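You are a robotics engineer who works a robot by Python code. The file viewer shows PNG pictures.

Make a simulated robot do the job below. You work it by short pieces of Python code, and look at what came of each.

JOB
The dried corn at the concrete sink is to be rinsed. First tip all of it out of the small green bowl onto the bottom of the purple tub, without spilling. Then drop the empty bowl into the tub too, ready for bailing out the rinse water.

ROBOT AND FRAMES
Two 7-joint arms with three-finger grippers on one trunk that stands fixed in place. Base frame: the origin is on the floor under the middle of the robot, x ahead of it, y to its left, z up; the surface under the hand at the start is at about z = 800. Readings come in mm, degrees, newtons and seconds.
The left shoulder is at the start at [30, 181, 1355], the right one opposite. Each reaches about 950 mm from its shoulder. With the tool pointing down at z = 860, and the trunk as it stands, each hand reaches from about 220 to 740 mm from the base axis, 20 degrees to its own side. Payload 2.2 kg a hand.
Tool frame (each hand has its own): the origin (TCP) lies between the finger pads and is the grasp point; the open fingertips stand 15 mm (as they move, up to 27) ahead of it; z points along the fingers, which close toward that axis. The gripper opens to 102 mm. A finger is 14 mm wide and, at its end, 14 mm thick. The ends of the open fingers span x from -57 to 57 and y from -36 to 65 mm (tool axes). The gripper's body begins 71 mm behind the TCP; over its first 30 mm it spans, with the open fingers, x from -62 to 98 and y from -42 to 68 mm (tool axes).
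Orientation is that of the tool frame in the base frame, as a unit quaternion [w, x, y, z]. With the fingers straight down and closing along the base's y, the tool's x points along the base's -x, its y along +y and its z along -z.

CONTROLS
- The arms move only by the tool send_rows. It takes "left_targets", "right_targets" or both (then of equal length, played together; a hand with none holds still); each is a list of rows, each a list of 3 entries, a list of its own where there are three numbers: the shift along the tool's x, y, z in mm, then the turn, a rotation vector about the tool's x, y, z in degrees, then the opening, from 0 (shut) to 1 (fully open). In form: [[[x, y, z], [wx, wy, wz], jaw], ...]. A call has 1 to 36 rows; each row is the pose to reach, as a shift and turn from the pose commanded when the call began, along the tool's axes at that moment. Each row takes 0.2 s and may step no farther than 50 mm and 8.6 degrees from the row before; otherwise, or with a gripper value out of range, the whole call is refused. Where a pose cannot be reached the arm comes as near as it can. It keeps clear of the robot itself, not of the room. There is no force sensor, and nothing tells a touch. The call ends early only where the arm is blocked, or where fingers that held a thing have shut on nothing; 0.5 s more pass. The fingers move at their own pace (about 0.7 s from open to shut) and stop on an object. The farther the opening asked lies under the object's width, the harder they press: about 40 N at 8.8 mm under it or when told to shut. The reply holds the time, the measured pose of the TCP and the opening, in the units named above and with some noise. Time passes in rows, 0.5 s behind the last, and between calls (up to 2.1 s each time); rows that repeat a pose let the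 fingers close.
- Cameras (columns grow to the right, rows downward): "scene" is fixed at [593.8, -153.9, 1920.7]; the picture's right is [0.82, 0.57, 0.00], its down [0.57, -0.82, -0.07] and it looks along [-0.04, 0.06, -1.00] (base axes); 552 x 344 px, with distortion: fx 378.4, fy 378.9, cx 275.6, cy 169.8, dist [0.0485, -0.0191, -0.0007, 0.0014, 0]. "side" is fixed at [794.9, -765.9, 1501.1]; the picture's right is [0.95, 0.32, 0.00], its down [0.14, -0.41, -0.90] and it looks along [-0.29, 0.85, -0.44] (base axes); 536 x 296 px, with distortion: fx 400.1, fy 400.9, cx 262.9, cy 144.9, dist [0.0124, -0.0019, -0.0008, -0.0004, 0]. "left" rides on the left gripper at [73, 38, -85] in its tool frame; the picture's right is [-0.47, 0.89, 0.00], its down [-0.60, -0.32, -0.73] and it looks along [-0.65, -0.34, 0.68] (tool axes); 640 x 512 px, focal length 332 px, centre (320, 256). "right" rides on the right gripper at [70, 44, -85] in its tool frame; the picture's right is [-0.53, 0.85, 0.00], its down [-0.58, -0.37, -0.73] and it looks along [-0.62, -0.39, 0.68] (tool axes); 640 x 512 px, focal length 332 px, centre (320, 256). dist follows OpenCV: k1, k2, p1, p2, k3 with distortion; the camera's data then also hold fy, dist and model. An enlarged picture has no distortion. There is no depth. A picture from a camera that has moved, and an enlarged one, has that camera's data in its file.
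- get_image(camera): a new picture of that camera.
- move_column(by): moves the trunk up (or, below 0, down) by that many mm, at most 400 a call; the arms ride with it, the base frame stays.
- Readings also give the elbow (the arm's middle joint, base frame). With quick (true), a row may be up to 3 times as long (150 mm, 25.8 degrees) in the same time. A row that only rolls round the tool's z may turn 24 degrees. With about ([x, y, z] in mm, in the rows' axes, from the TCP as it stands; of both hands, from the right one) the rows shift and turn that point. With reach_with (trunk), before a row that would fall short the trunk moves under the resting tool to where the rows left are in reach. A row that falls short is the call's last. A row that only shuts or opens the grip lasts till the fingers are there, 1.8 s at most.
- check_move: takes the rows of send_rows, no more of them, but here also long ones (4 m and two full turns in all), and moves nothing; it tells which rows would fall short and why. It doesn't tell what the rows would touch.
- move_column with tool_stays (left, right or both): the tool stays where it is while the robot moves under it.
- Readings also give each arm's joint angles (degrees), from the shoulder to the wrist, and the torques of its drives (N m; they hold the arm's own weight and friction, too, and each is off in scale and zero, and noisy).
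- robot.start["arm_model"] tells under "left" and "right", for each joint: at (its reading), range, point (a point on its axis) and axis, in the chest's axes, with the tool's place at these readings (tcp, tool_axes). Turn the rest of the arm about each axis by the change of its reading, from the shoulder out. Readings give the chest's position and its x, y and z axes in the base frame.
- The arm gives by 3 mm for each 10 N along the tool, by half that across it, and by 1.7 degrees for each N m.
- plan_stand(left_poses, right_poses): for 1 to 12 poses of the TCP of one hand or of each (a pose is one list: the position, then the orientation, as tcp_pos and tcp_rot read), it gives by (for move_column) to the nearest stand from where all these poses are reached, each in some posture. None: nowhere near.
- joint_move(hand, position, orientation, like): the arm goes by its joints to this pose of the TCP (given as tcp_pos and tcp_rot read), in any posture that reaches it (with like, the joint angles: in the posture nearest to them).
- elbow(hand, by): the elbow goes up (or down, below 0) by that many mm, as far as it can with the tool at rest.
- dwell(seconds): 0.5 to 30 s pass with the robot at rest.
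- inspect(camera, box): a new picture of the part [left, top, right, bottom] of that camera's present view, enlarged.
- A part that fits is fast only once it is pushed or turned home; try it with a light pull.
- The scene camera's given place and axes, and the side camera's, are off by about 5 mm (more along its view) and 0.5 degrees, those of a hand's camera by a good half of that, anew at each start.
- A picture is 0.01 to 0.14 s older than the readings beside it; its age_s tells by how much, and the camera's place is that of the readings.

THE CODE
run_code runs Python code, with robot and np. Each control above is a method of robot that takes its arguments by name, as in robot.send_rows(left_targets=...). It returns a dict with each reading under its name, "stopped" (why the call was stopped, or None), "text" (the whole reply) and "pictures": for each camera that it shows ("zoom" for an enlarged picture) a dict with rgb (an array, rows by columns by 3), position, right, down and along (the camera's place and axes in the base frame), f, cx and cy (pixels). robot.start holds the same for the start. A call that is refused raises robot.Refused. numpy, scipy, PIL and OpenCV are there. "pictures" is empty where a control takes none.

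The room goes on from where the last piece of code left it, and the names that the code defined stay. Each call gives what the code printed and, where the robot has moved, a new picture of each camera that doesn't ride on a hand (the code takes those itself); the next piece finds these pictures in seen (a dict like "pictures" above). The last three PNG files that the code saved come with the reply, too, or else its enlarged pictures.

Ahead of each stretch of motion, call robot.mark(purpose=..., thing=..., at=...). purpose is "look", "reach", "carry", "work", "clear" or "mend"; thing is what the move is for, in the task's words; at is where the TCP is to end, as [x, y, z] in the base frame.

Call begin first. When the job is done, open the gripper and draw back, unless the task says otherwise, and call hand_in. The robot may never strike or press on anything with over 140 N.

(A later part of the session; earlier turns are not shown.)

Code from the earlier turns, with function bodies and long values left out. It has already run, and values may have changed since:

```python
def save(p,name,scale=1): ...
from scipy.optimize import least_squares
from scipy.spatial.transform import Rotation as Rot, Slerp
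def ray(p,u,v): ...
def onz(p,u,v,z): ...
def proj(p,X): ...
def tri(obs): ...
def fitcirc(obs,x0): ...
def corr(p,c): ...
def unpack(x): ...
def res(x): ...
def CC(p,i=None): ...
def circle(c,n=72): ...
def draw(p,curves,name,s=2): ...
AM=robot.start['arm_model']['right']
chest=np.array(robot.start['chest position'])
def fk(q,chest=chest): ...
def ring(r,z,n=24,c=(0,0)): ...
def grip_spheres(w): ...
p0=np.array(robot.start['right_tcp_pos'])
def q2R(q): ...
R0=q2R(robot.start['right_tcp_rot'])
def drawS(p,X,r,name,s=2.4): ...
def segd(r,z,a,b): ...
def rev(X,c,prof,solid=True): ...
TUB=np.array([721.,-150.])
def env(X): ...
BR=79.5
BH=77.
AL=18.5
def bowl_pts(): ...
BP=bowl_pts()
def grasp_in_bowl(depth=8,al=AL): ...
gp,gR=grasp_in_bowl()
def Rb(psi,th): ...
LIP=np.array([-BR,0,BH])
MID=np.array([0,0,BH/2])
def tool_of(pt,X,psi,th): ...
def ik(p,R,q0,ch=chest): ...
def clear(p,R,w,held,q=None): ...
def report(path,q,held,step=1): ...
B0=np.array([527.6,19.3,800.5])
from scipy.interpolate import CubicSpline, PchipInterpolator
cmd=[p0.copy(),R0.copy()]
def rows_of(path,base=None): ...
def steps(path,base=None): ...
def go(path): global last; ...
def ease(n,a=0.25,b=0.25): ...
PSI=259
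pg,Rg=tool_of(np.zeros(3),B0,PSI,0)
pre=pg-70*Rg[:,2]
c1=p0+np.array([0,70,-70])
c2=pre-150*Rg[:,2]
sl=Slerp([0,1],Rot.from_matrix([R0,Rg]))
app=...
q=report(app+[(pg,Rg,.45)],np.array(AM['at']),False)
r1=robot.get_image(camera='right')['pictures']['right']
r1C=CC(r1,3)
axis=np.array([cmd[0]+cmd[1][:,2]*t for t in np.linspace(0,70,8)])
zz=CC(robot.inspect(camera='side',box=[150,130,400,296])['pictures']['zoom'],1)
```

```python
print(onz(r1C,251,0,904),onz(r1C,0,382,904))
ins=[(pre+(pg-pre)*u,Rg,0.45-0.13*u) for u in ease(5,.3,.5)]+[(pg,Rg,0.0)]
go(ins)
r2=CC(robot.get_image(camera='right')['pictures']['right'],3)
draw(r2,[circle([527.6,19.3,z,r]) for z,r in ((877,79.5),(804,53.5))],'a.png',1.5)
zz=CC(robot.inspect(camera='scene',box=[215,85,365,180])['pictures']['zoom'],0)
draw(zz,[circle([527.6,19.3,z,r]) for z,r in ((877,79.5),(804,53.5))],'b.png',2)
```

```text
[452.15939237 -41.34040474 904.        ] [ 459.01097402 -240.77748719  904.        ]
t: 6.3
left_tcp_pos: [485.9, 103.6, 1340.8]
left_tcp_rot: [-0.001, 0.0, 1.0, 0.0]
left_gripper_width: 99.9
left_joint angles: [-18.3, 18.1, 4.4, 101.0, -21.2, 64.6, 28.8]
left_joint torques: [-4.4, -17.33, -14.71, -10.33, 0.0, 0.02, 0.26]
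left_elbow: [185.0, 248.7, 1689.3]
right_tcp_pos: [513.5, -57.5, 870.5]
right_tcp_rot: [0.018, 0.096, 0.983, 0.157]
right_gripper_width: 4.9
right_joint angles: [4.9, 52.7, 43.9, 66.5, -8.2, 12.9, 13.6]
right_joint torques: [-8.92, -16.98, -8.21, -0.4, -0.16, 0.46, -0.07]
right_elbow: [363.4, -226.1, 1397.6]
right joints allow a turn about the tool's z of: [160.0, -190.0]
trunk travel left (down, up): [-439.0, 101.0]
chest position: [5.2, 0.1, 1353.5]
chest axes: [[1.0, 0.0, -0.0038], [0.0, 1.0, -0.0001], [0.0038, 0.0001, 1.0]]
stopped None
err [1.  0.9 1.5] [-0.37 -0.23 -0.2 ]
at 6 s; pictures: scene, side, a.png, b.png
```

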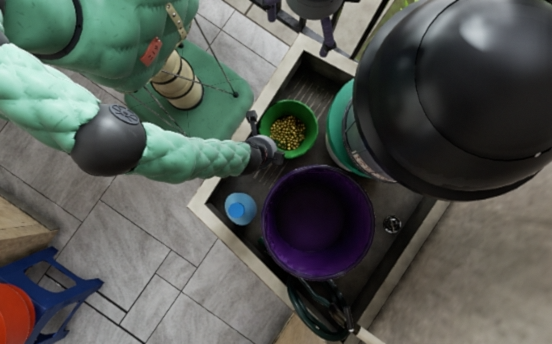

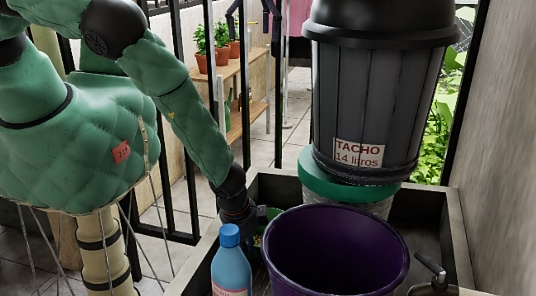

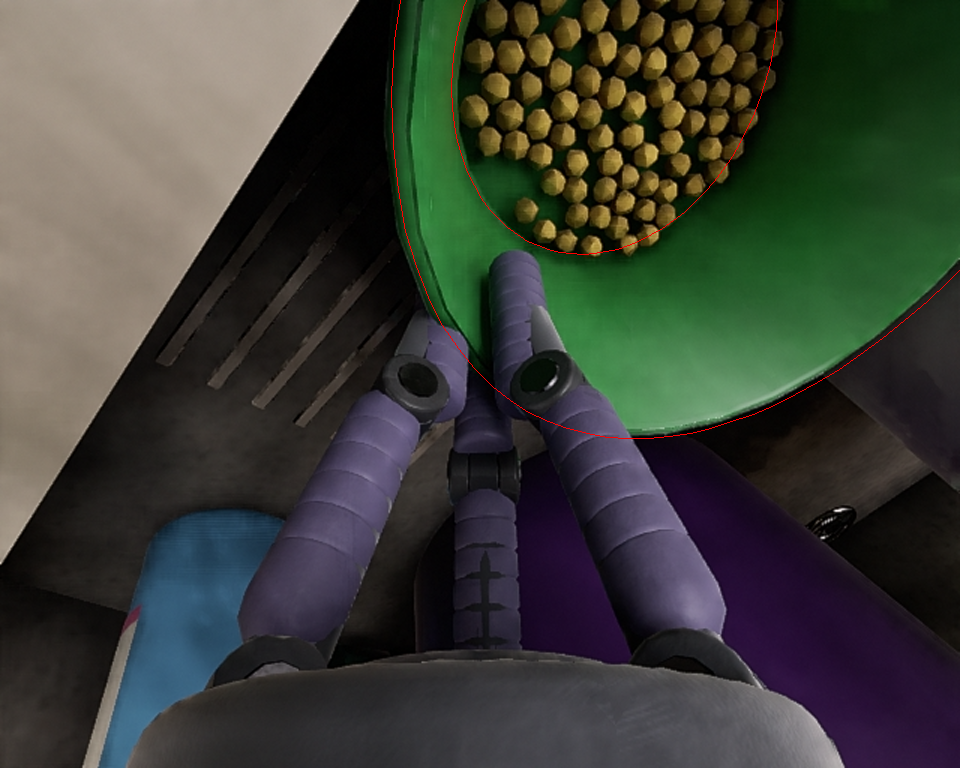

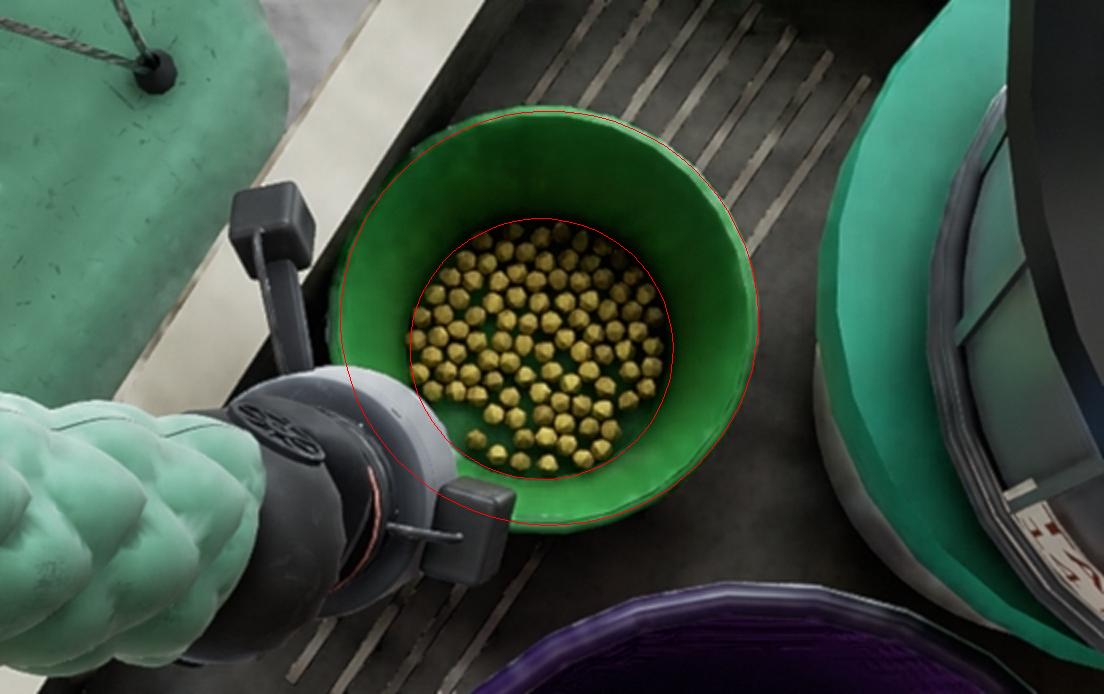

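```python
def mid_of(pt,X,psi,th):
    R=Rb(psi,th);return [*(np.array(X,float)+R@(MID-pt)),psi,th]
def dense(keys,n=600):
    keys=np.array(keys,float)
    d=np.linalg.norm(np.diff(keys,axis=0)*[1,1,1,2.5,2.5],axis=1);t=np.concatenate([[0],np.cumsum(d)])
    return CubicSpline(t,keys,bc_type='natural')(np.linspace(0,t[-1],n))
def timed(D,vf,wf,a=.15,b=.15,w=0.0):
    T=[tool_of(MID,k[:3],k[3],k[4]) for k in D];tt=[0]
    for i in range(1,len(D)):
        dp=max(np.linalg.norm(T[i][0]-T[i-1][0]),np.linalg.norm(D[i,:3]-D[i-1,:3]));da=np.degrees(Rot.from_matrix(T[i-1][1].T@T[i][1]).magnitude())
        tt.append(tt[-1]+((dp/vf(D[i]))**4+(da/wf(D[i]))**4)**.25)
    tt=np.array(tt);n=int(np.ceil(tt[-1]/(1-a/2-b/2)))
    Ks=np.stack([np.interp(ease(n,a,b)*tt[-1],tt,D[:,j]) for j in range(5)],1)
    return [(*tool_of(MID,k[:3],k[3],k[4]),w) for k in Ks],Ks
liftK=[[527.6,19.3,839,259,0],[532.5,18,860,259,0],[531,12,895,259,0],[520,-1,945,259,0],[512,-17,1000,262,0],[522,-36,1050,271,0]]
lift,Kl=timed(dense(liftK),lambda k:28,lambda k:6,.35,.2)
print(steps(lift))
q=report(lift,np.array(last['right_joint angles']),True)
print(robot.check_move(right_targets=rows_of(lift))['text'])
```

```text
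[(3, 0.0), (9, 0.0), (16, 0.0), (22, 0.0), (26, 0.1), (26, 0.0), (26, 0.5), (26, 1.4), (26, 2.8), (25, 3.9), (15, 2.6), (5, 0.9)]
0 [513. -58. 872.] [ 5. 55. 41. 68. -7. 13. 12.] 0.0 [(-2, 'sinkwall', 'bowl'), (15, 'bucket', 'bowl'), (18, 'tub', 'box')]
1 [516. -59. 881.] [ 5. 54. 39. 70. -7. 13. 12.] 0.0 [(1, 'sinkwall', 'bowl'), (12, 'bucket', 'bowl'), (16, 'tub', 'box')]
2 [518. -60. 897.] [ 4. 53. 37. 72. -7. 14. 12.] 0.0 [(3, 'sinkwall', 'bowl'), (10, 'bucket', 'bowl'), (14, 'tub', 'box')]
3 [517. -64. 918.] [ 4. 50. 36. 76. -7. 14. 13.] 0.0 [(10, 'sinkwall', 'bowl'), (11, 'bucket', 'bowl'), (15, 'tub', 'box')]
4 [512. -70. 944.] [ 4. 46. 35. 81. -7. 14. 13.] 0.0 [(14, 'sinkwall', 'bowl'), (16, 'bucket', 'bowl'), (27, 'tub', 'box')]
5 [506. -77. 968.] [ 3. 43. 34. 85. -6. 15. 13.] 0.0 [(18, 'sinkwall', 'bowl'), (23, 'bucket', 'bowl'), (36, 'tub', 'bowl')]
6 [501. -84. 993.] [ 3. 39. 33. 89. -6. 16. 13.] 0.0 [(22, 'bucket', 'bowl'), (24, 'sinkwall', 'bowl'), (30, 'tub', 'bowl')]
7 [ 500.  -91. 1018.] [ 3. 36. 31. 92. -5. 18. 10.] 0.0 [(29, 'bucket', 'bowl'), (37, 'tub', 'bowl'), (46, 'sinkwall', 'bowl')]
8 [ 504. -100. 1042.] [ 3. 34. 29. 93. -4. 22.  7.] 0.0 [(35, 'bucket', 'bowl'), (40, 'tub', 'bowl'), (63, 'bin', 'bowl')]
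9 [ 514. -108. 1064.] [ 3. 34. 26. 92. -3. 27.  2.] 0.0 [(39, 'tub', 'bowl'), (44, 'bucket', 'bowl'), (63, 'bin', 'bowl')]
10 [ 521. -113. 1076.] [ 3. 34. 25. 91. -3. 30. -1.] 0.0 [(38, 'tub', 'bowl'), (49, 'bucket', 'bowl'), (62, 'bin', 'bowl')]
11 [ 523. -115. 1080.] [ 3. 34. 25. 90. -3. 32. -1.] 0.0 [(37, 'tub', 'bowl'), (50, 'bucket', 'bowl'), (62, 'bin', 'bowl')]
every row is in reach
at 6 s; pictures: scene, side
```

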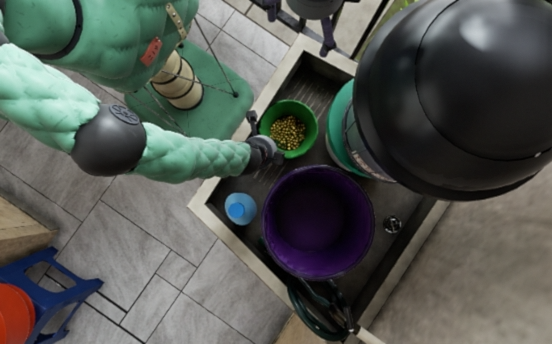

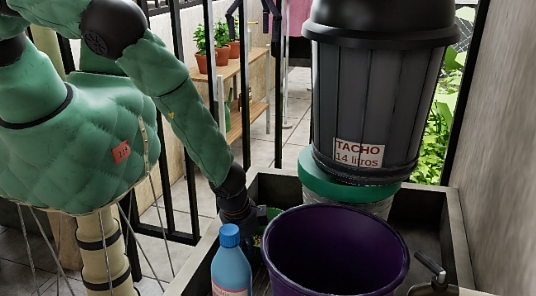

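```python
liftK=[[527.6,19.3,839,259,0],[532.5,17,851,259,0],[534,12,872,259,0],[531,7,897,259,0],[520,-3,945,259,0],[512,-18,1000,262,0],[522,-36,1050,271,0]]
lift,Kl=timed(dense(liftK),lambda k:28,lambda k:6,.35,.2)
q=report(lift,np.array(last['right_joint angles']),True)
robot.mark(purpose='carry',thing='small green bowl',at=lift[-1][0].round(0).tolist())
go(lift)
def bowl_curves(p,R):
    Rw=R@gR.T;o=p-Rw@gp
    return [o+ring(r,z,72)@Rw.T for r,z in ((79.5,77),(53.5,4))]
def meas(): return np.array(last['right_tcp_pos']),q2R(last['right_tcp_rot'])
r3=CC(robot.get_image(camera='right')['pictures']['right'],3)
draw(r3,bowl_curves(*meas()),'a.png',1.5)
zz=CC(robot.inspect(camera='side',box=[160,100,360,220])['pictures']['zoom'],1)
draw(zz,bowl_curves(*meas()),'b.png',2)
```

```text
0 [514. -59. 872.] [ 5. 55. 41. 67. -7. 13. 12.] 0.0 [(-1, 'sinkwall', 'bowl'), (15, 'bucket', 'bowl'), (17, 'tub', 'box')]
1 [517. -61. 880.] [ 5. 54. 39. 69. -7. 14. 12.] 0.0 [(2, 'sinkwall', 'bowl'), (12, 'bucket', 'bowl'), (14, 'tub', 'box')]
2 [519. -64. 896.] [ 5. 53. 37. 72. -6. 14. 12.] 0.0 [(4, 'sinkwall', 'bowl'), (11, 'bucket', 'bowl'), (12, 'tub', 'box')]
3 [517. -69. 917.] [ 5. 50. 36. 76. -6. 14. 12.] 0.0 [(10, 'sinkwall', 'bowl'), (13, 'bucket', 'bowl'), (13, 'tub', 'box')]
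4 [513. -74. 943.] [ 4. 46. 35. 81. -6. 15. 13.] 0.0 [(14, 'sinkwall', 'bowl'), (18, 'bucket', 'bowl'), (25, 'tub', 'box')]
5 [507. -79. 968.] [ 4. 43. 34. 85. -6. 15. 13.] 0.0 [(18, 'sinkwall', 'bowl'), (24, 'bucket', 'bowl'), (35, 'tub', 'bowl')]
6 [501. -85. 993.] [ 3. 39. 33. 89. -6. 16. 12.] 0.0 [(23, 'bucket', 'bowl'), (23, 'sinkwall', 'bowl'), (29, 'tub', 'bowl')]
7 [ 500.  -92. 1018.] [ 3. 36. 31. 92. -5. 18. 10.] 0.0 [(29, 'bucket', 'bowl'), (36, 'tub', 'bowl'), (46, 'sinkwall', 'bowl')]
8 [ 504. -101. 1042.] [ 3. 34. 29. 93. -4. 22.  7.] 0.0 [(35, 'bucket', 'bowl'), (40, 'tub', 'bowl'), (64, 'bin', 'bowl')]
9 [ 514. -109. 1063.] [ 3. 34. 26. 92. -3. 27.  2.] 0.0 [(39, 'tub', 'bowl'), (44, 'bucket', 'bowl'), (63, 'bin', 'bowl')]
10 [ 521. -114. 1076.] [ 3. 34. 25. 91. -3. 30. -1.] 0.0 [(38, 'tub', 'bowl'), (49, 'bucket', 'bowl'), (63, 'bin', 'bowl')]
11 [ 523. -115. 1080.] [ 3. 34. 25. 90. -3. 32. -1.] 0.0 [(37, 'tub', 'bowl'), (50, 'bucket', 'bowl'), (62, 'bin', 'bowl')]
t: 9.4
left_tcp_pos: [485.4, 103.1, 1341.0]
left_tcp_rot: [-0.001, 0.0, 1.0, 0.0]
left_gripper_width: 99.9
left_joint angles: [-18.3, 18.1, 4.4, 101.0, -21.2, 64.6, 28.7]
left_joint torques: [-4.12, -17.28, -14.97, -10.79, 0.06, 0.09, 0.21]
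left_elbow: [185.7, 249.6, 1688.2]
right_tcp_pos: [522.4, -114.6, 1081.5]
right_tcp_rot: [0.001, -0.009, 0.987, 0.16]
right_gripper_width: 4.7
right_joint angles: [2.7, 25.8, 37.5, 83.0, -3.0, 33.6, -1.2]
right_joint torques: [-7.87, -16.74, -11.79, -3.03, 0.54, -0.01, 0.11]
right_elbow: [295.6, -268.7, 1557.1]
right joints allow a turn about the tool's z of: [170.0, -170.0]
trunk travel left (down, up): [-439.0, 101.0]
chest position: [3.7, -0.6, 1353.1]
chest axes: [[1.0, 0.0, -0.0032], [0.0, 1.0, 0.0002], [0.0032, -0.0002, 1.0]]
stopped None
err [-1.   0.5  1.5] [-0.08 -0.28 -0.  ]
at 9 s; pictures: scene, side, a.png, b.png
```

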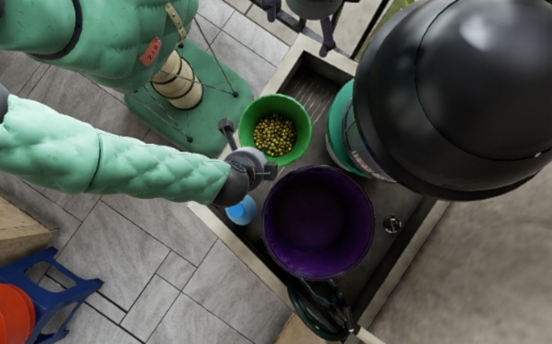

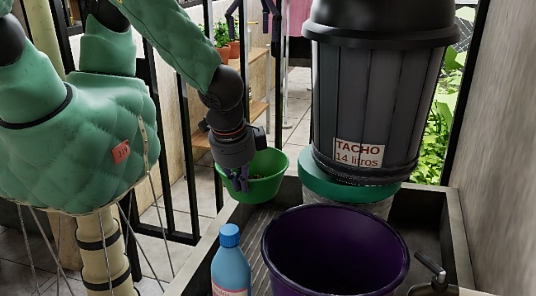

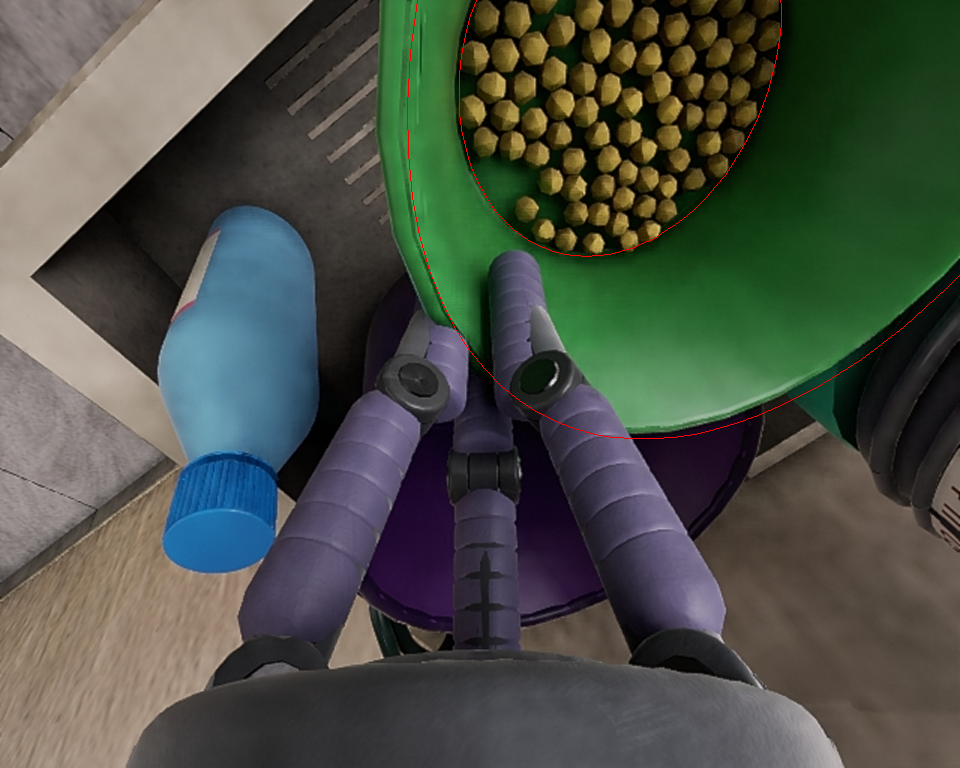

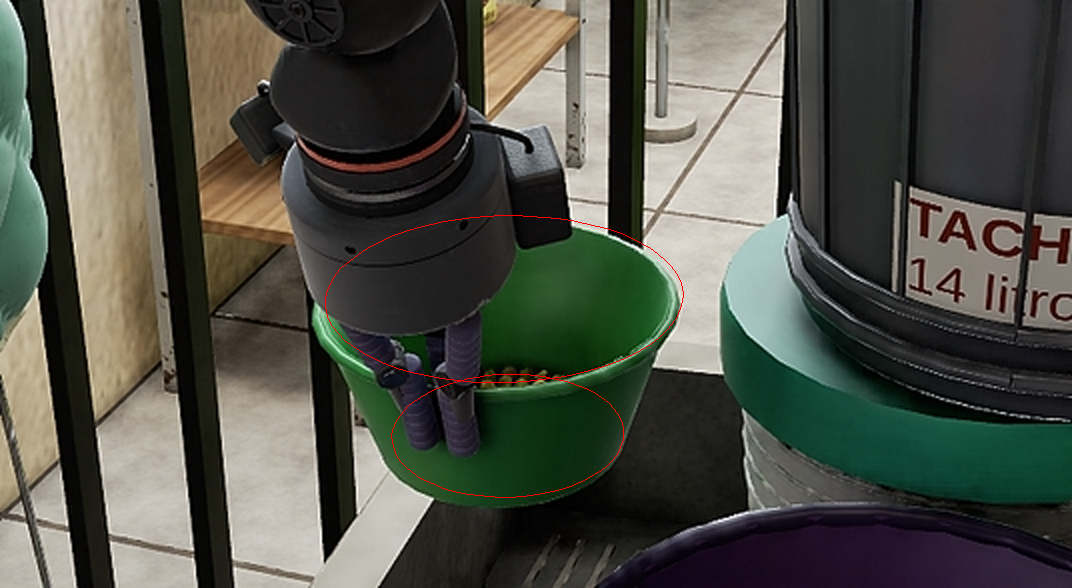

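```python
PS2=328;d=np.array([np.cos(np.radians(PS2)),np.sin(np.radians(PS2))])
pourK=[liftK[-1],[560,-72,1080,287,5],[628,-113,1090,307,17],[698,-142,1072,323,33]]
for th,off,z in ((48,-54,985),(62,-38,945),(80,-20,930),(98,2,938),(116,22,960)):
    pourK.append(mid_of(LIP,[*(TUB+d*off),z],PS2,th))
pour,Kp=timed(dense(pourK),lambda k:np.interp(k[4],[30,55],[32,20]),lambda k:np.interp(k[4],[35,58,95,110],[7.5,4,4,5.5]),.08,.06)
print(len(pour),steps(pour))
for k in Kp: print(k[3:].round(0),(k[:3]+Rb(k[3],k[4])@(LIP-MID)).round(0),end='; ')
print()
q=report(pour,np.array(last['right_joint angles']),True)
print(robot.check_move(right_targets=rows_of(pour[:36]))['text'])
```

```text
31 [(6, 1.2), (17, 3.6), (27, 6.0), (27, 6.1), (27, 6.2), (26, 6.4), (25, 6.6), (23, 6.8), (22, 6.9), (20, 6.8), (21, 6.3), (22, 5.0), (19, 4.7), (14, 5.2), (9, 5.1), (7, 4.5), (6, 4.0), (6, 3.9), (6, 3.9), (6, 3.9), (7, 3.9), (7, 3.9), (7, 3.9), (7, 3.9), (7, 3.9), (7, 4.0), (7, 4.3), (8, 4.7), (9, 5.2), (7, 4.3), (2, 1.5)]
[272.   0.] [ 522.   41. 1091.]; [276.   1.] [ 524.   33. 1097.]; [281.   3.] [ 529.   20. 1105.]; [287.   5.] [ 536.    6. 1112.]; [293.   8.] [ 545.   -8. 1114.]; [298.  11.] [ 556.  -22. 1112.]; [304.  15.] [ 568.  -35. 1107.]; [309.  19.] [ 581.  -49. 1100.]; [314.  23.] [ 595.  -62. 1091.]; [319.  28.] [ 611.  -76. 1078.]; [323.  33.] [ 629.  -90. 1060.]; [326.  37.] [ 647. -103. 1038.]; [327.  42.] [ 663. -113. 1013.]; [328.  47.] [ 674. -120.  989.]; [328.  52.] [ 680. -124.  970.]; [328.  57.] [ 684. -127.  957.]; [328.  61.] [ 688. -129.  948.]; [328.  64.] [ 691. -131.  941.]; [328.  68.] [ 694. -133.  936.]; [328.  72.] [ 697. -135.  933.]; [328.  76.] [ 701. -137.  931.]; [328.  80.] [ 704. -140.  930.]; [328.  84.] [ 708. -142.  930.]; [328.  88.] [ 712. -145.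  931.]; [328.  92.] [ 717. -147.  933.]; [328.  96.] [ 721. -150.  936.]; [328. 100.] [ 725. -153.  940.]; [328. 105.] [ 730. -155.  945.]; [328. 110.] [ 734. -158.  952.]; [328. 115.] [ 738. -161.  958.]; [328. 116.] [ 740. -162.  960.]; 
0 [ 528. -118. 1083.] [ 3. 28. 35. 82. -3. 35. -2.] 0.0 [(34, 'tub', 'bowl'), (50, 'bucket', 'bowl'), (61, 'bin', 'bowl')]
1 [ 540. -125. 1092.] [ 3. 30. 32. 80. -5. 39. -4.] 0.0 [(29, 'tub', 'bowl'), (52, 'bucket', 'bowl'), (59, 'bin', 'bowl')]
2 [ 561. -135. 1105.] [ 2. 33. 29. 76. -7. 44. -8.] 0.0 [(29, 'tub', 'bowl'), (56, 'bin', 'bowl'), (56, 'bucket', 'bowl')]
3 [ 583. -145. 1117.] [  2.  36.  26.  72. -10.  50. -12.] 0.0 [(36, 'tub', 'bowl'), (54, 'bin', 'bowl'), (59, 'bucket', 'bowl')]
4 [ 607. -153. 1127.] [  1.  40.  23.  67. -12.  54. -16.] 0.0 [(39, 'tub', 'bowl'), (51, 'bin', 'bowl'), (62, 'bucket', 'bowl')]
5 [ 631. -160. 1134.] [  0.  44.  21.  62. -16.  58. -19.] 0.0 [(39, 'tub', 'bowl'), (49, 'bin', 'bowl'), (63, 'bucket', 'bowl')]
6 [ 655. -165. 1139.] [ -1.  47.  20.  57. -19.  61. -23.] 0.0 [(34, 'tub', 'bowl'), (47, 'bin', 'bowl'), (65, 'bucket', 'bowl')]
7 [ 677. -167. 1144.] [ -2.  50.  19.  53. -23.  62. -26.] 0.0 [(29, 'tub', 'bowl'), (46, 'bin', 'bowl'), (66, 'bucket', 'bowl')]
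8 [ 699. -169. 1147.] [ -3.  52.  18.  50. -27.  61. -29.] 0.0 [(34, 'tub', 'bowl'), (46, 'bin', 'bowl'), (66, 'bucket', 'bowl')]
9 [ 719. -170. 1146.] [ -3.  53.  19.  47. -32.  59. -31.] 0.0 [(47, 'bin', 'bowl'), (47, 'tub', 'bowl'), (65, 'bucket', 'bowl')]
10 [ 739. -172. 1140.] [ -4.  54.  20.  45. -36.  56. -32.] 0.0 [(51, 'bin', 'bowl'), (53, 'tub', 'bowl'), (59, 'bucket', 'bowl')]
11 [ 756. -177. 1127.] [ -3.  56.  21.  43. -40.  52. -32.] 0.0 [(49, 'tub', 'bowl'), (50, 'bin', 'wrist'), (57, 'bucket', 'bowl')]
12 [ 767. -180. 1112.] [ -3.  56.  23.  42. -46.  48. -29.] 0.0 [(48, 'bin', 'wrist'), (52, 'tub', 'bowl'), (59, 'tap', 'bowl')]
13 [ 771. -181. 1099.] [ -3.  55.  27.  43. -55.  43. -21.] 0.0 [(40, 'tub', 'bowl'), (50, 'bin', 'wrist'), (54, 'tap', 'bowl')]
14 [ 769. -180. 1090.] [ -4.  52.  33.  43. -66.  40. -11.] 0.0 [(34, 'tub', 'bowl'), (54, 'tap', 'bowl'), (55, 'bin', 'wrist')]
15 [ 765. -177. 1085.] [ -4.  50.  38.  44. -76.  39.  -1.] 0.0 [(32, 'tub', 'bowl'), (55, 'bin', 'wrist'), (55, 'tap', 'bowl')]
16 [ 760. -174. 1082.] [ -4.  49.  41.  44. -86.  39.   8.] 0.0 [(32, 'tub', 'bowl'), (54, 'bin', 'wrist'), (56, 'tap', 'bowl')]
17 [ 755. -171. 1080.] [ -5.  47.  44.  45. -94.  40.  17.] 0.0 [(32, 'tub', 'bowl'), (54, 'bin', 'wrist'), (56, 'tap', 'bowl')]
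18 [ 750. -168. 1080.] [  -6.   46.   47.   47. -102.   43.   25.] 0.0 [(33, 'tub', 'bowl'), (52, 'bin', 'box'), (57, 'tap', 'bowl')]
19 [ 745. -165. 1081.] [  -6.   46.   48.   48. -109.   46.   32.] 0.0 [(34, 'tub', 'bowl'), (49, 'bin', 'box'), (58, 'tap', 'bowl')]
20 [ 739. -162. 1083.] [  -7.   46.   48.   50. -116.   49.   38.] 0.0 [(35, 'tub', 'bowl'), (48, 'bin', 'box'), (59, 'tap', 'bowl')]
21 [ 734. -158. 1085.] [  -7.   47.   48.   53. -121.   53.   44.] 0.0 [(36, 'tub', 'bowl'), (46, 'bin', 'box'), (56, 'bottle', 'cam')]
22 [ 729. -155. 1087.] [  -7.   48.   47.   55. -125.   58.   48.] 0.0 [(36, 'tub', 'bowl'), (46, 'bin', 'box'), (53, 'bottle', 'cam')]
23 [ 724. -152. 1090.] [  -8.   49.   47.   57. -129.   62.   52.] 0.0 [(37, 'tub', 'bowl'), (46, 'bin', 'box'), (52, 'bottle', 'cam')]
24 [ 719. -149. 1092.] [  -8.   51.   46.   59. -132.   67.   55.] 0.0 [(38, 'tub', 'bowl'), (46, 'bin', 'box'), (50, 'bottle', 'cam')]
25 [ 714. -145. 1095.] [  -8.   53.   44.   60. -135.   72.   57.] 0.0 [(38, 'tub', 'bowl'), (47, 'bin', 'box'), (49, 'bottle', 'cam')]
26 [ 708. -142. 1098.] [  -8.   55.   43.   61. -137.   77.   59.] 0.0 [(35, 'tub', 'cam'), (47, 'bin', 'box'), (49, 'bottle', 'cam')]
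27 [ 702. -138. 1101.] [  -9.   58.   42.   62. -140.   83.   61.] 0.0 [(30, 'tub', 'cam'), (47, 'bin', 'box'), (49, 'bottle', 'cam')]
28 [ 695. -134. 1104.] [  -8.   60.   41.   62. -143.   89.   62.] 0.0 [(25, 'tub', 'cam'), (47, 'bucket', 'box'), (48, 'bin', 'box')]
29 [ 689. -130. 1106.] [  -8.   63.   39.   62. -145.   94.   63.] 0.0 [(21, 'tub', 'cam'), (43, 'bucket', 'box'), (48, 'bin', 'box')]
30 [ 687. -129. 1106.] [  -8.   65.   38.   63. -146.   95.   63.] 0.0 [(20, 'tub', 'cam'), (42, 'bucket', 'box'), (48, 'bin', 'box')]
every row is in reach
at 9 s; pictures: scene, side
```

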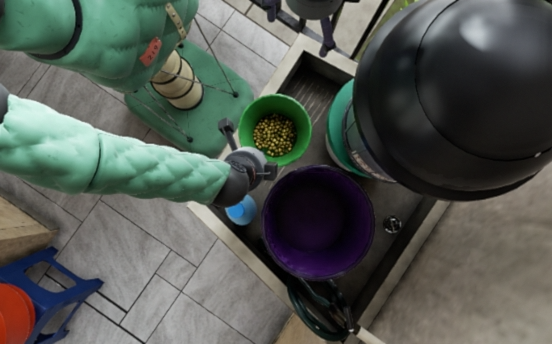

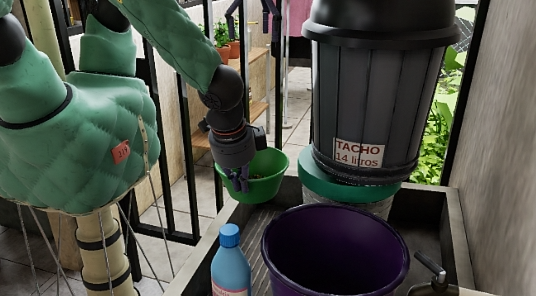

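```python
DP=dense(pourK);i0=int(np.argmax(DP[:,4]>=50))
vf=lambda k:np.interp(k[4],[30,55],[32,22]);wf=lambda k:np.interp(k[4],[40,62,95,110],[7.5,4,4,5.5])
carry,_=timed(DP[:i0+1],vf,wf,.17,.17)
tipp,_=timed(DP[i0:],vf,wf,.1,.1)
print(steps(carry))
robot.mark(purpose='carry',thing='small green bowl with the corn',at=carry[-1][0].round(0).tolist())
go(carry)
zl=CC(robot.inspect(camera='left',box=[130,110,400,326])['pictures']['zoom'],2)
draw(zl,bowl_curves(*meas())+[circle([721,-150,1000,132])],'a.png',1.5)
zz=CC(robot.inspect(camera='side',box=[200,130,480,296])['pictures']['zoom'],1)
draw(zz,bowl_curves(*meas())+[circle([721,-150,1000,132])],'b.png',2)
```

```text
[(5, 1.1), (15, 3.3), (25, 5.5), (27, 6.1), (26, 6.2), (26, 6.3), (25, 6.5), (24, 6.7), (22, 6.9), (20, 6.8), (20, 6.4), (22, 5.3), (20, 4.8), (15, 5.1), (6, 3.2), (2, 1.0)]
t: 13.7
left_tcp_pos: [485.4, 103.4, 1341.0]
left_tcp_rot: [-0.001, 0.0, 1.0, 0.0]
left_gripper_width: 99.9
left_joint angles: [-18.3, 18.0, 4.4, 101.1, -21.2, 64.5, 28.8]
left_joint torques: [-4.18, -16.76, -15.12, -10.43, 0.02, 0.01, 0.19]
left_elbow: [187.4, 248.0, 1689.3]
right_tcp_pos: [768.0, -180.5, 1094.8]
right_tcp_rot: [0.135, -0.465, 0.842, -0.238]
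right_gripper_width: 4.7
right_joint angles: [-3.5, 52.3, 28.5, 47.8, -63.4, 40.2, -12.5]
right_joint torques: [-11.15, -21.7, -14.55, -5.23, -0.52, -0.14, 0.09]
right_elbow: [367.6, -196.6, 1462.5]
right joints allow a turn about the tool's z of: [200.0, -160.0]
trunk travel left (down, up): [-439.0, 101.0]
chest position: [5.2, 0.9, 1354.9]
chest axes: [[1.0, 0.0, -0.0038], [0.0, 1.0, 0.0], [0.0038, 0.0, 1.0]]
stopped None
err [-1.7 -0.2  1.6] [ 0.28 -0.19 -0.14]
at 14 s; pictures: scene, side, a.png, b.png
```

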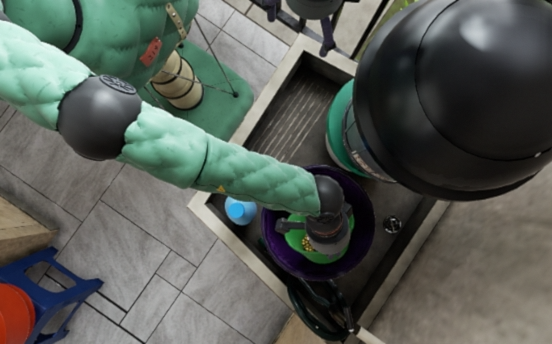

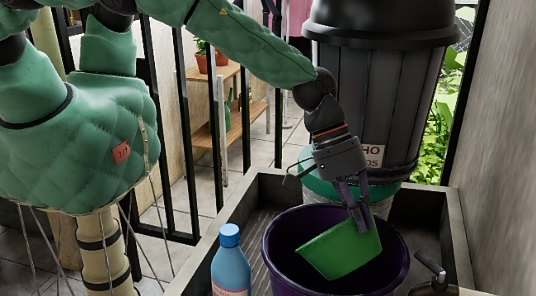

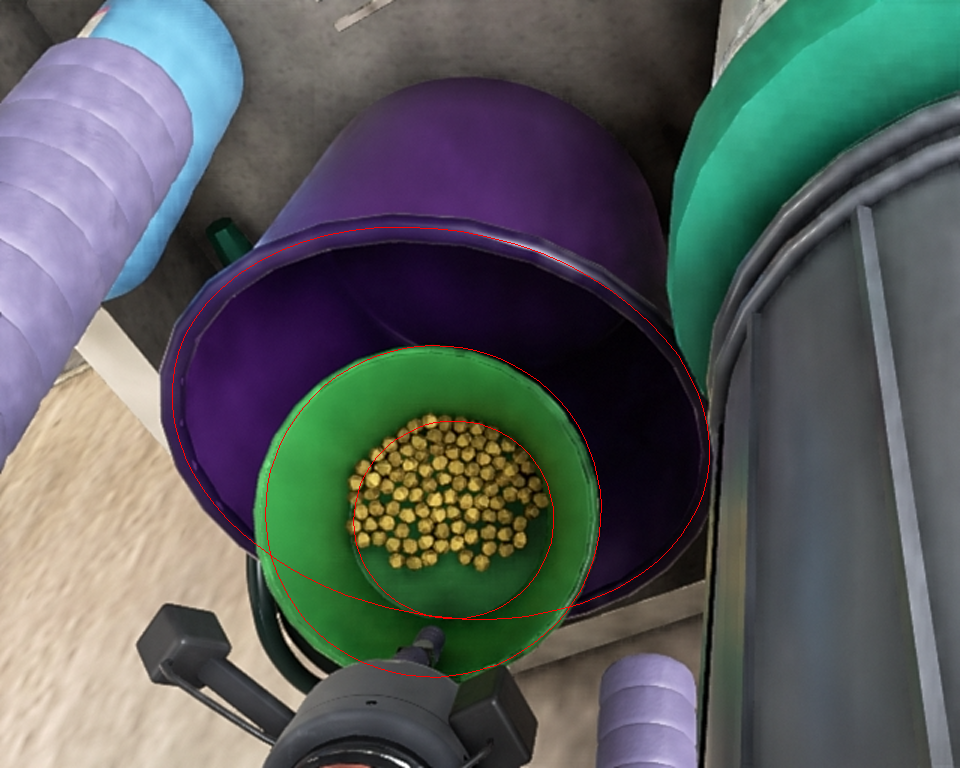

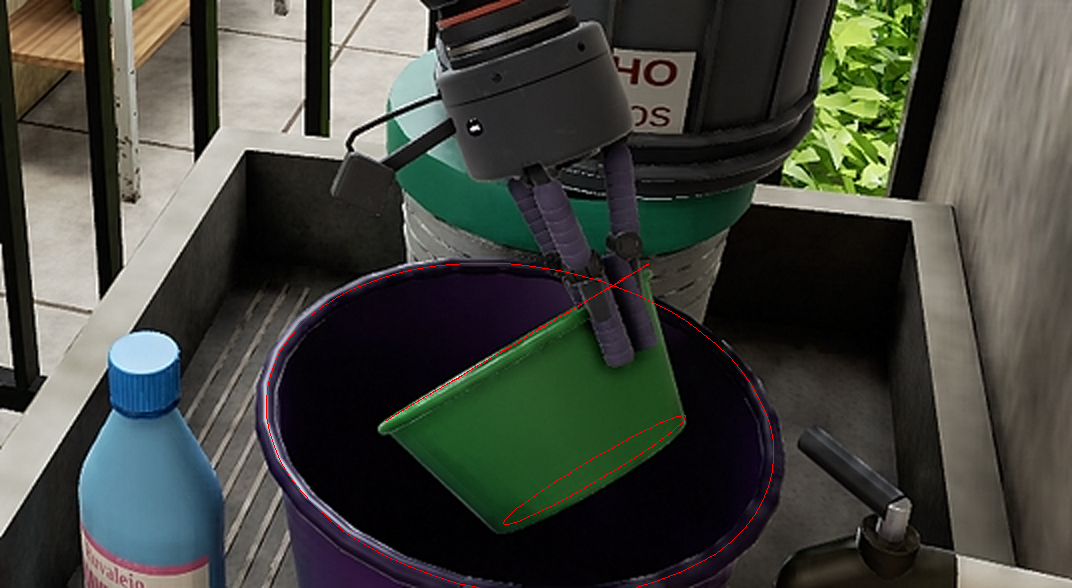

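```python
print(steps(tipp))
ck=robot.check_move(right_targets=rows_of(tipp))['text'];print(ck)
if 'every row' in ck:
    robot.mark(purpose='work',thing='corn from the small green bowl into the purple tub',at=tipp[-1][0].round(0).tolist())
    go(tipp)
    def br(p,g=0.6):
        p=dict(p);p['rgb']=(255*(p['rgb']/255.)**g).astype(np.uint8);return p
    zl=CC(robot.inspect(camera='left',box=[130,90,400,306])['pictures']['zoom'],2)
    save(br(zl),'a.png',1.5)
    zz=CC(robot.inspect(camera='side',box=[200,130,480,296])['pictures']['zoom'],1)
    save(br(zz),'b.png',2)
    r4=CC(robot.get_image(camera='right')['pictures']['right'],3);save(br(r4),'c.png',1.5)
```

```text
[(3, 1.6), (7, 4.5), (7, 4.4), (6, 3.9), (6, 3.9), (6, 3.9), (6, 3.9), (6, 3.9), (6, 3.9), (6, 3.9), (6, 3.9), (7, 3.9), (7, 4.2), (8, 4.6), (9, 5.1), (8, 4.7), (2, 1.6)]
every row is in reach
t: 17.7
left_tcp_pos: [485.4, 103.8, 1341.0]
left_tcp_rot: [-0.001, 0.0, 1.0, 0.0]
left_gripper_width: 99.9
left_joint angles: [-18.3, 18.1, 4.4, 101.0, -21.2, 64.6, 28.8]
left_joint torques: [-4.25, -16.67, -14.92, -10.96, 0.05, 0.03, 0.16]
left_elbow: [185.4, 247.9, 1686.8]
right_tcp_pos: [686.3, -127.8, 1108.3]
right_tcp_rot: [-0.366, 0.319, -0.577, 0.657]
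right_gripper_width: 4.7
right_joint angles: [-8.5, 51.9, 71.2, 31.7, -145.4, 87.0, 57.7]
right_joint torques: [-9.02, -18.09, -11.26, -3.96, -1.05, 1.55, 0.09]
right_elbow: [308.3, -136.0, 1354.9]
right joints allow a turn about the tool's z of: [120.0, -230.0]
trunk travel left (down, up): [-439.0, 101.0]
chest position: [4.7, 1.3, 1355.0]
chest axes: [[1.0, 0.0, -0.0034], [0.0, 1.0, -0.0003], [0.0034, 0.0003, 1.0]]
stopped None
err [-0.8  1.   2. ] [ 0.14 -0.11  0.08]
at 18 s; pictures: scene, side, a.png, b.png, c.png
```

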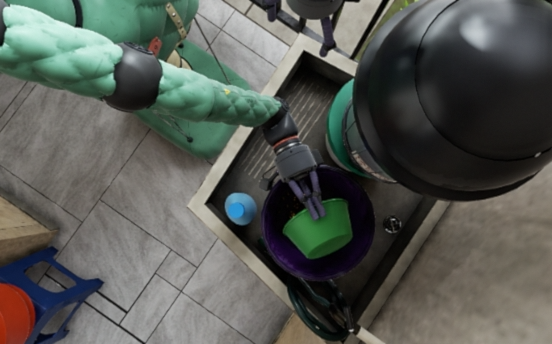

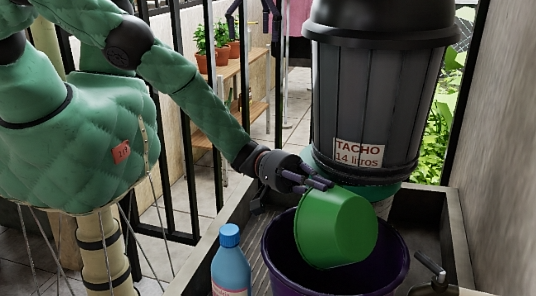

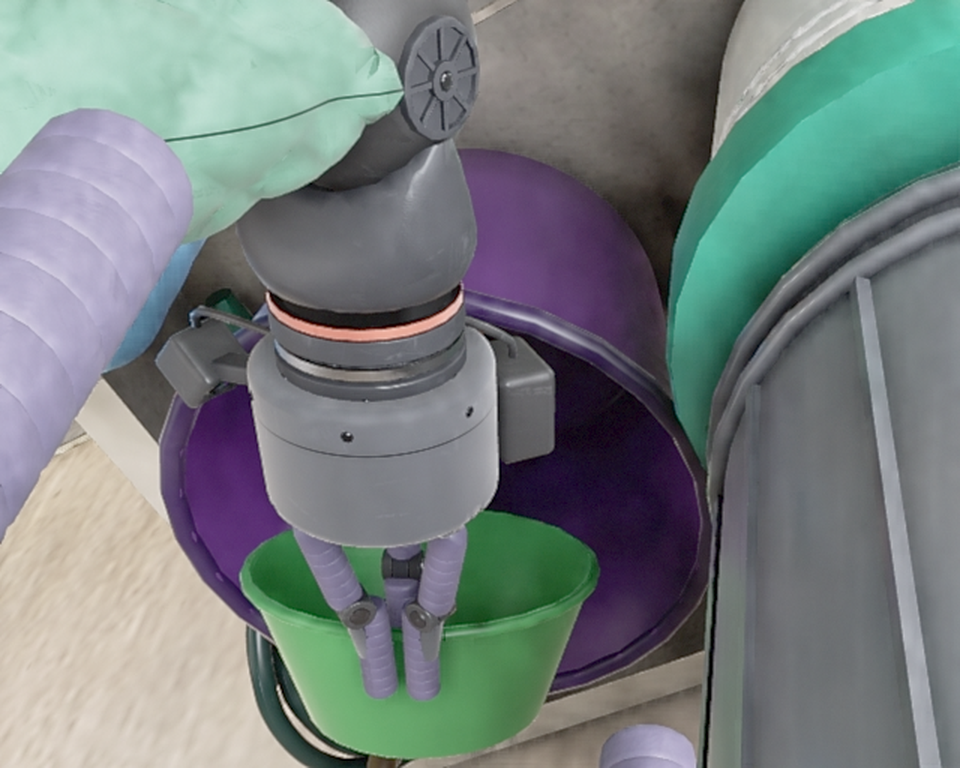

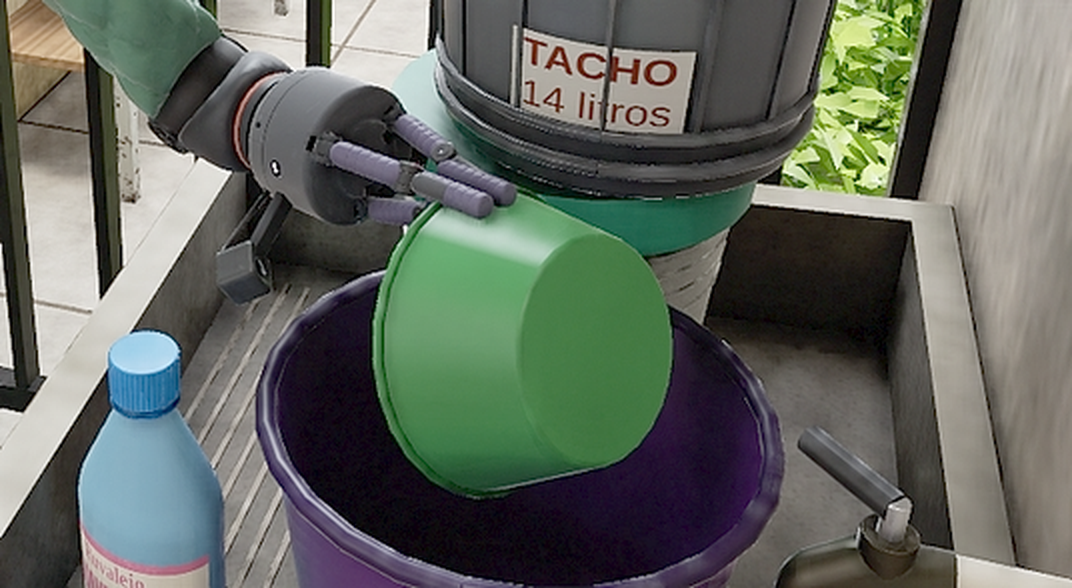

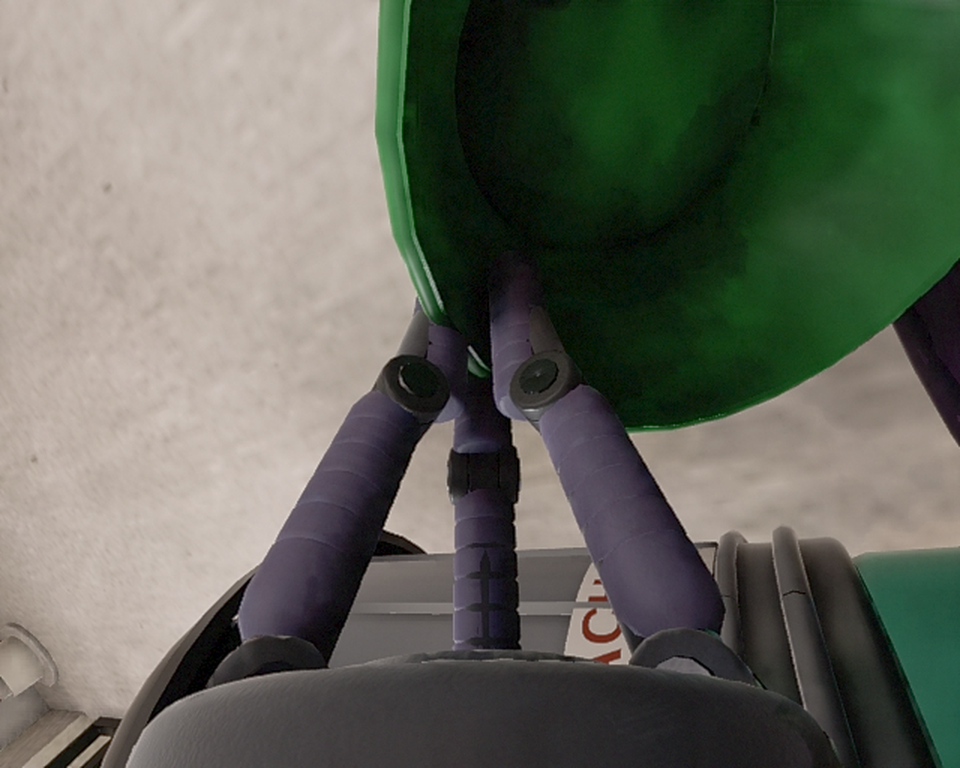

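```python
zz=CC(robot.inspect(camera='side',box=[285,230,375,280])['pictures']['zoom'],1);save(br(zz,.5),'a.png',2)
zz2=CC(robot.inspect(camera='scene',box=[245,160,395,285])['pictures']['zoom'],0);save(br(zz2,.5),'b.png',2.2)
zl=CC(robot.inspect(camera='left',box=[190,215,305,307])['pictures']['zoom'],2)
draw(br(zl),bowl_curves(*meas()),'c.png',1.5)
```

```text
at 18 s; pictures: a.png, b.png, c.png
```

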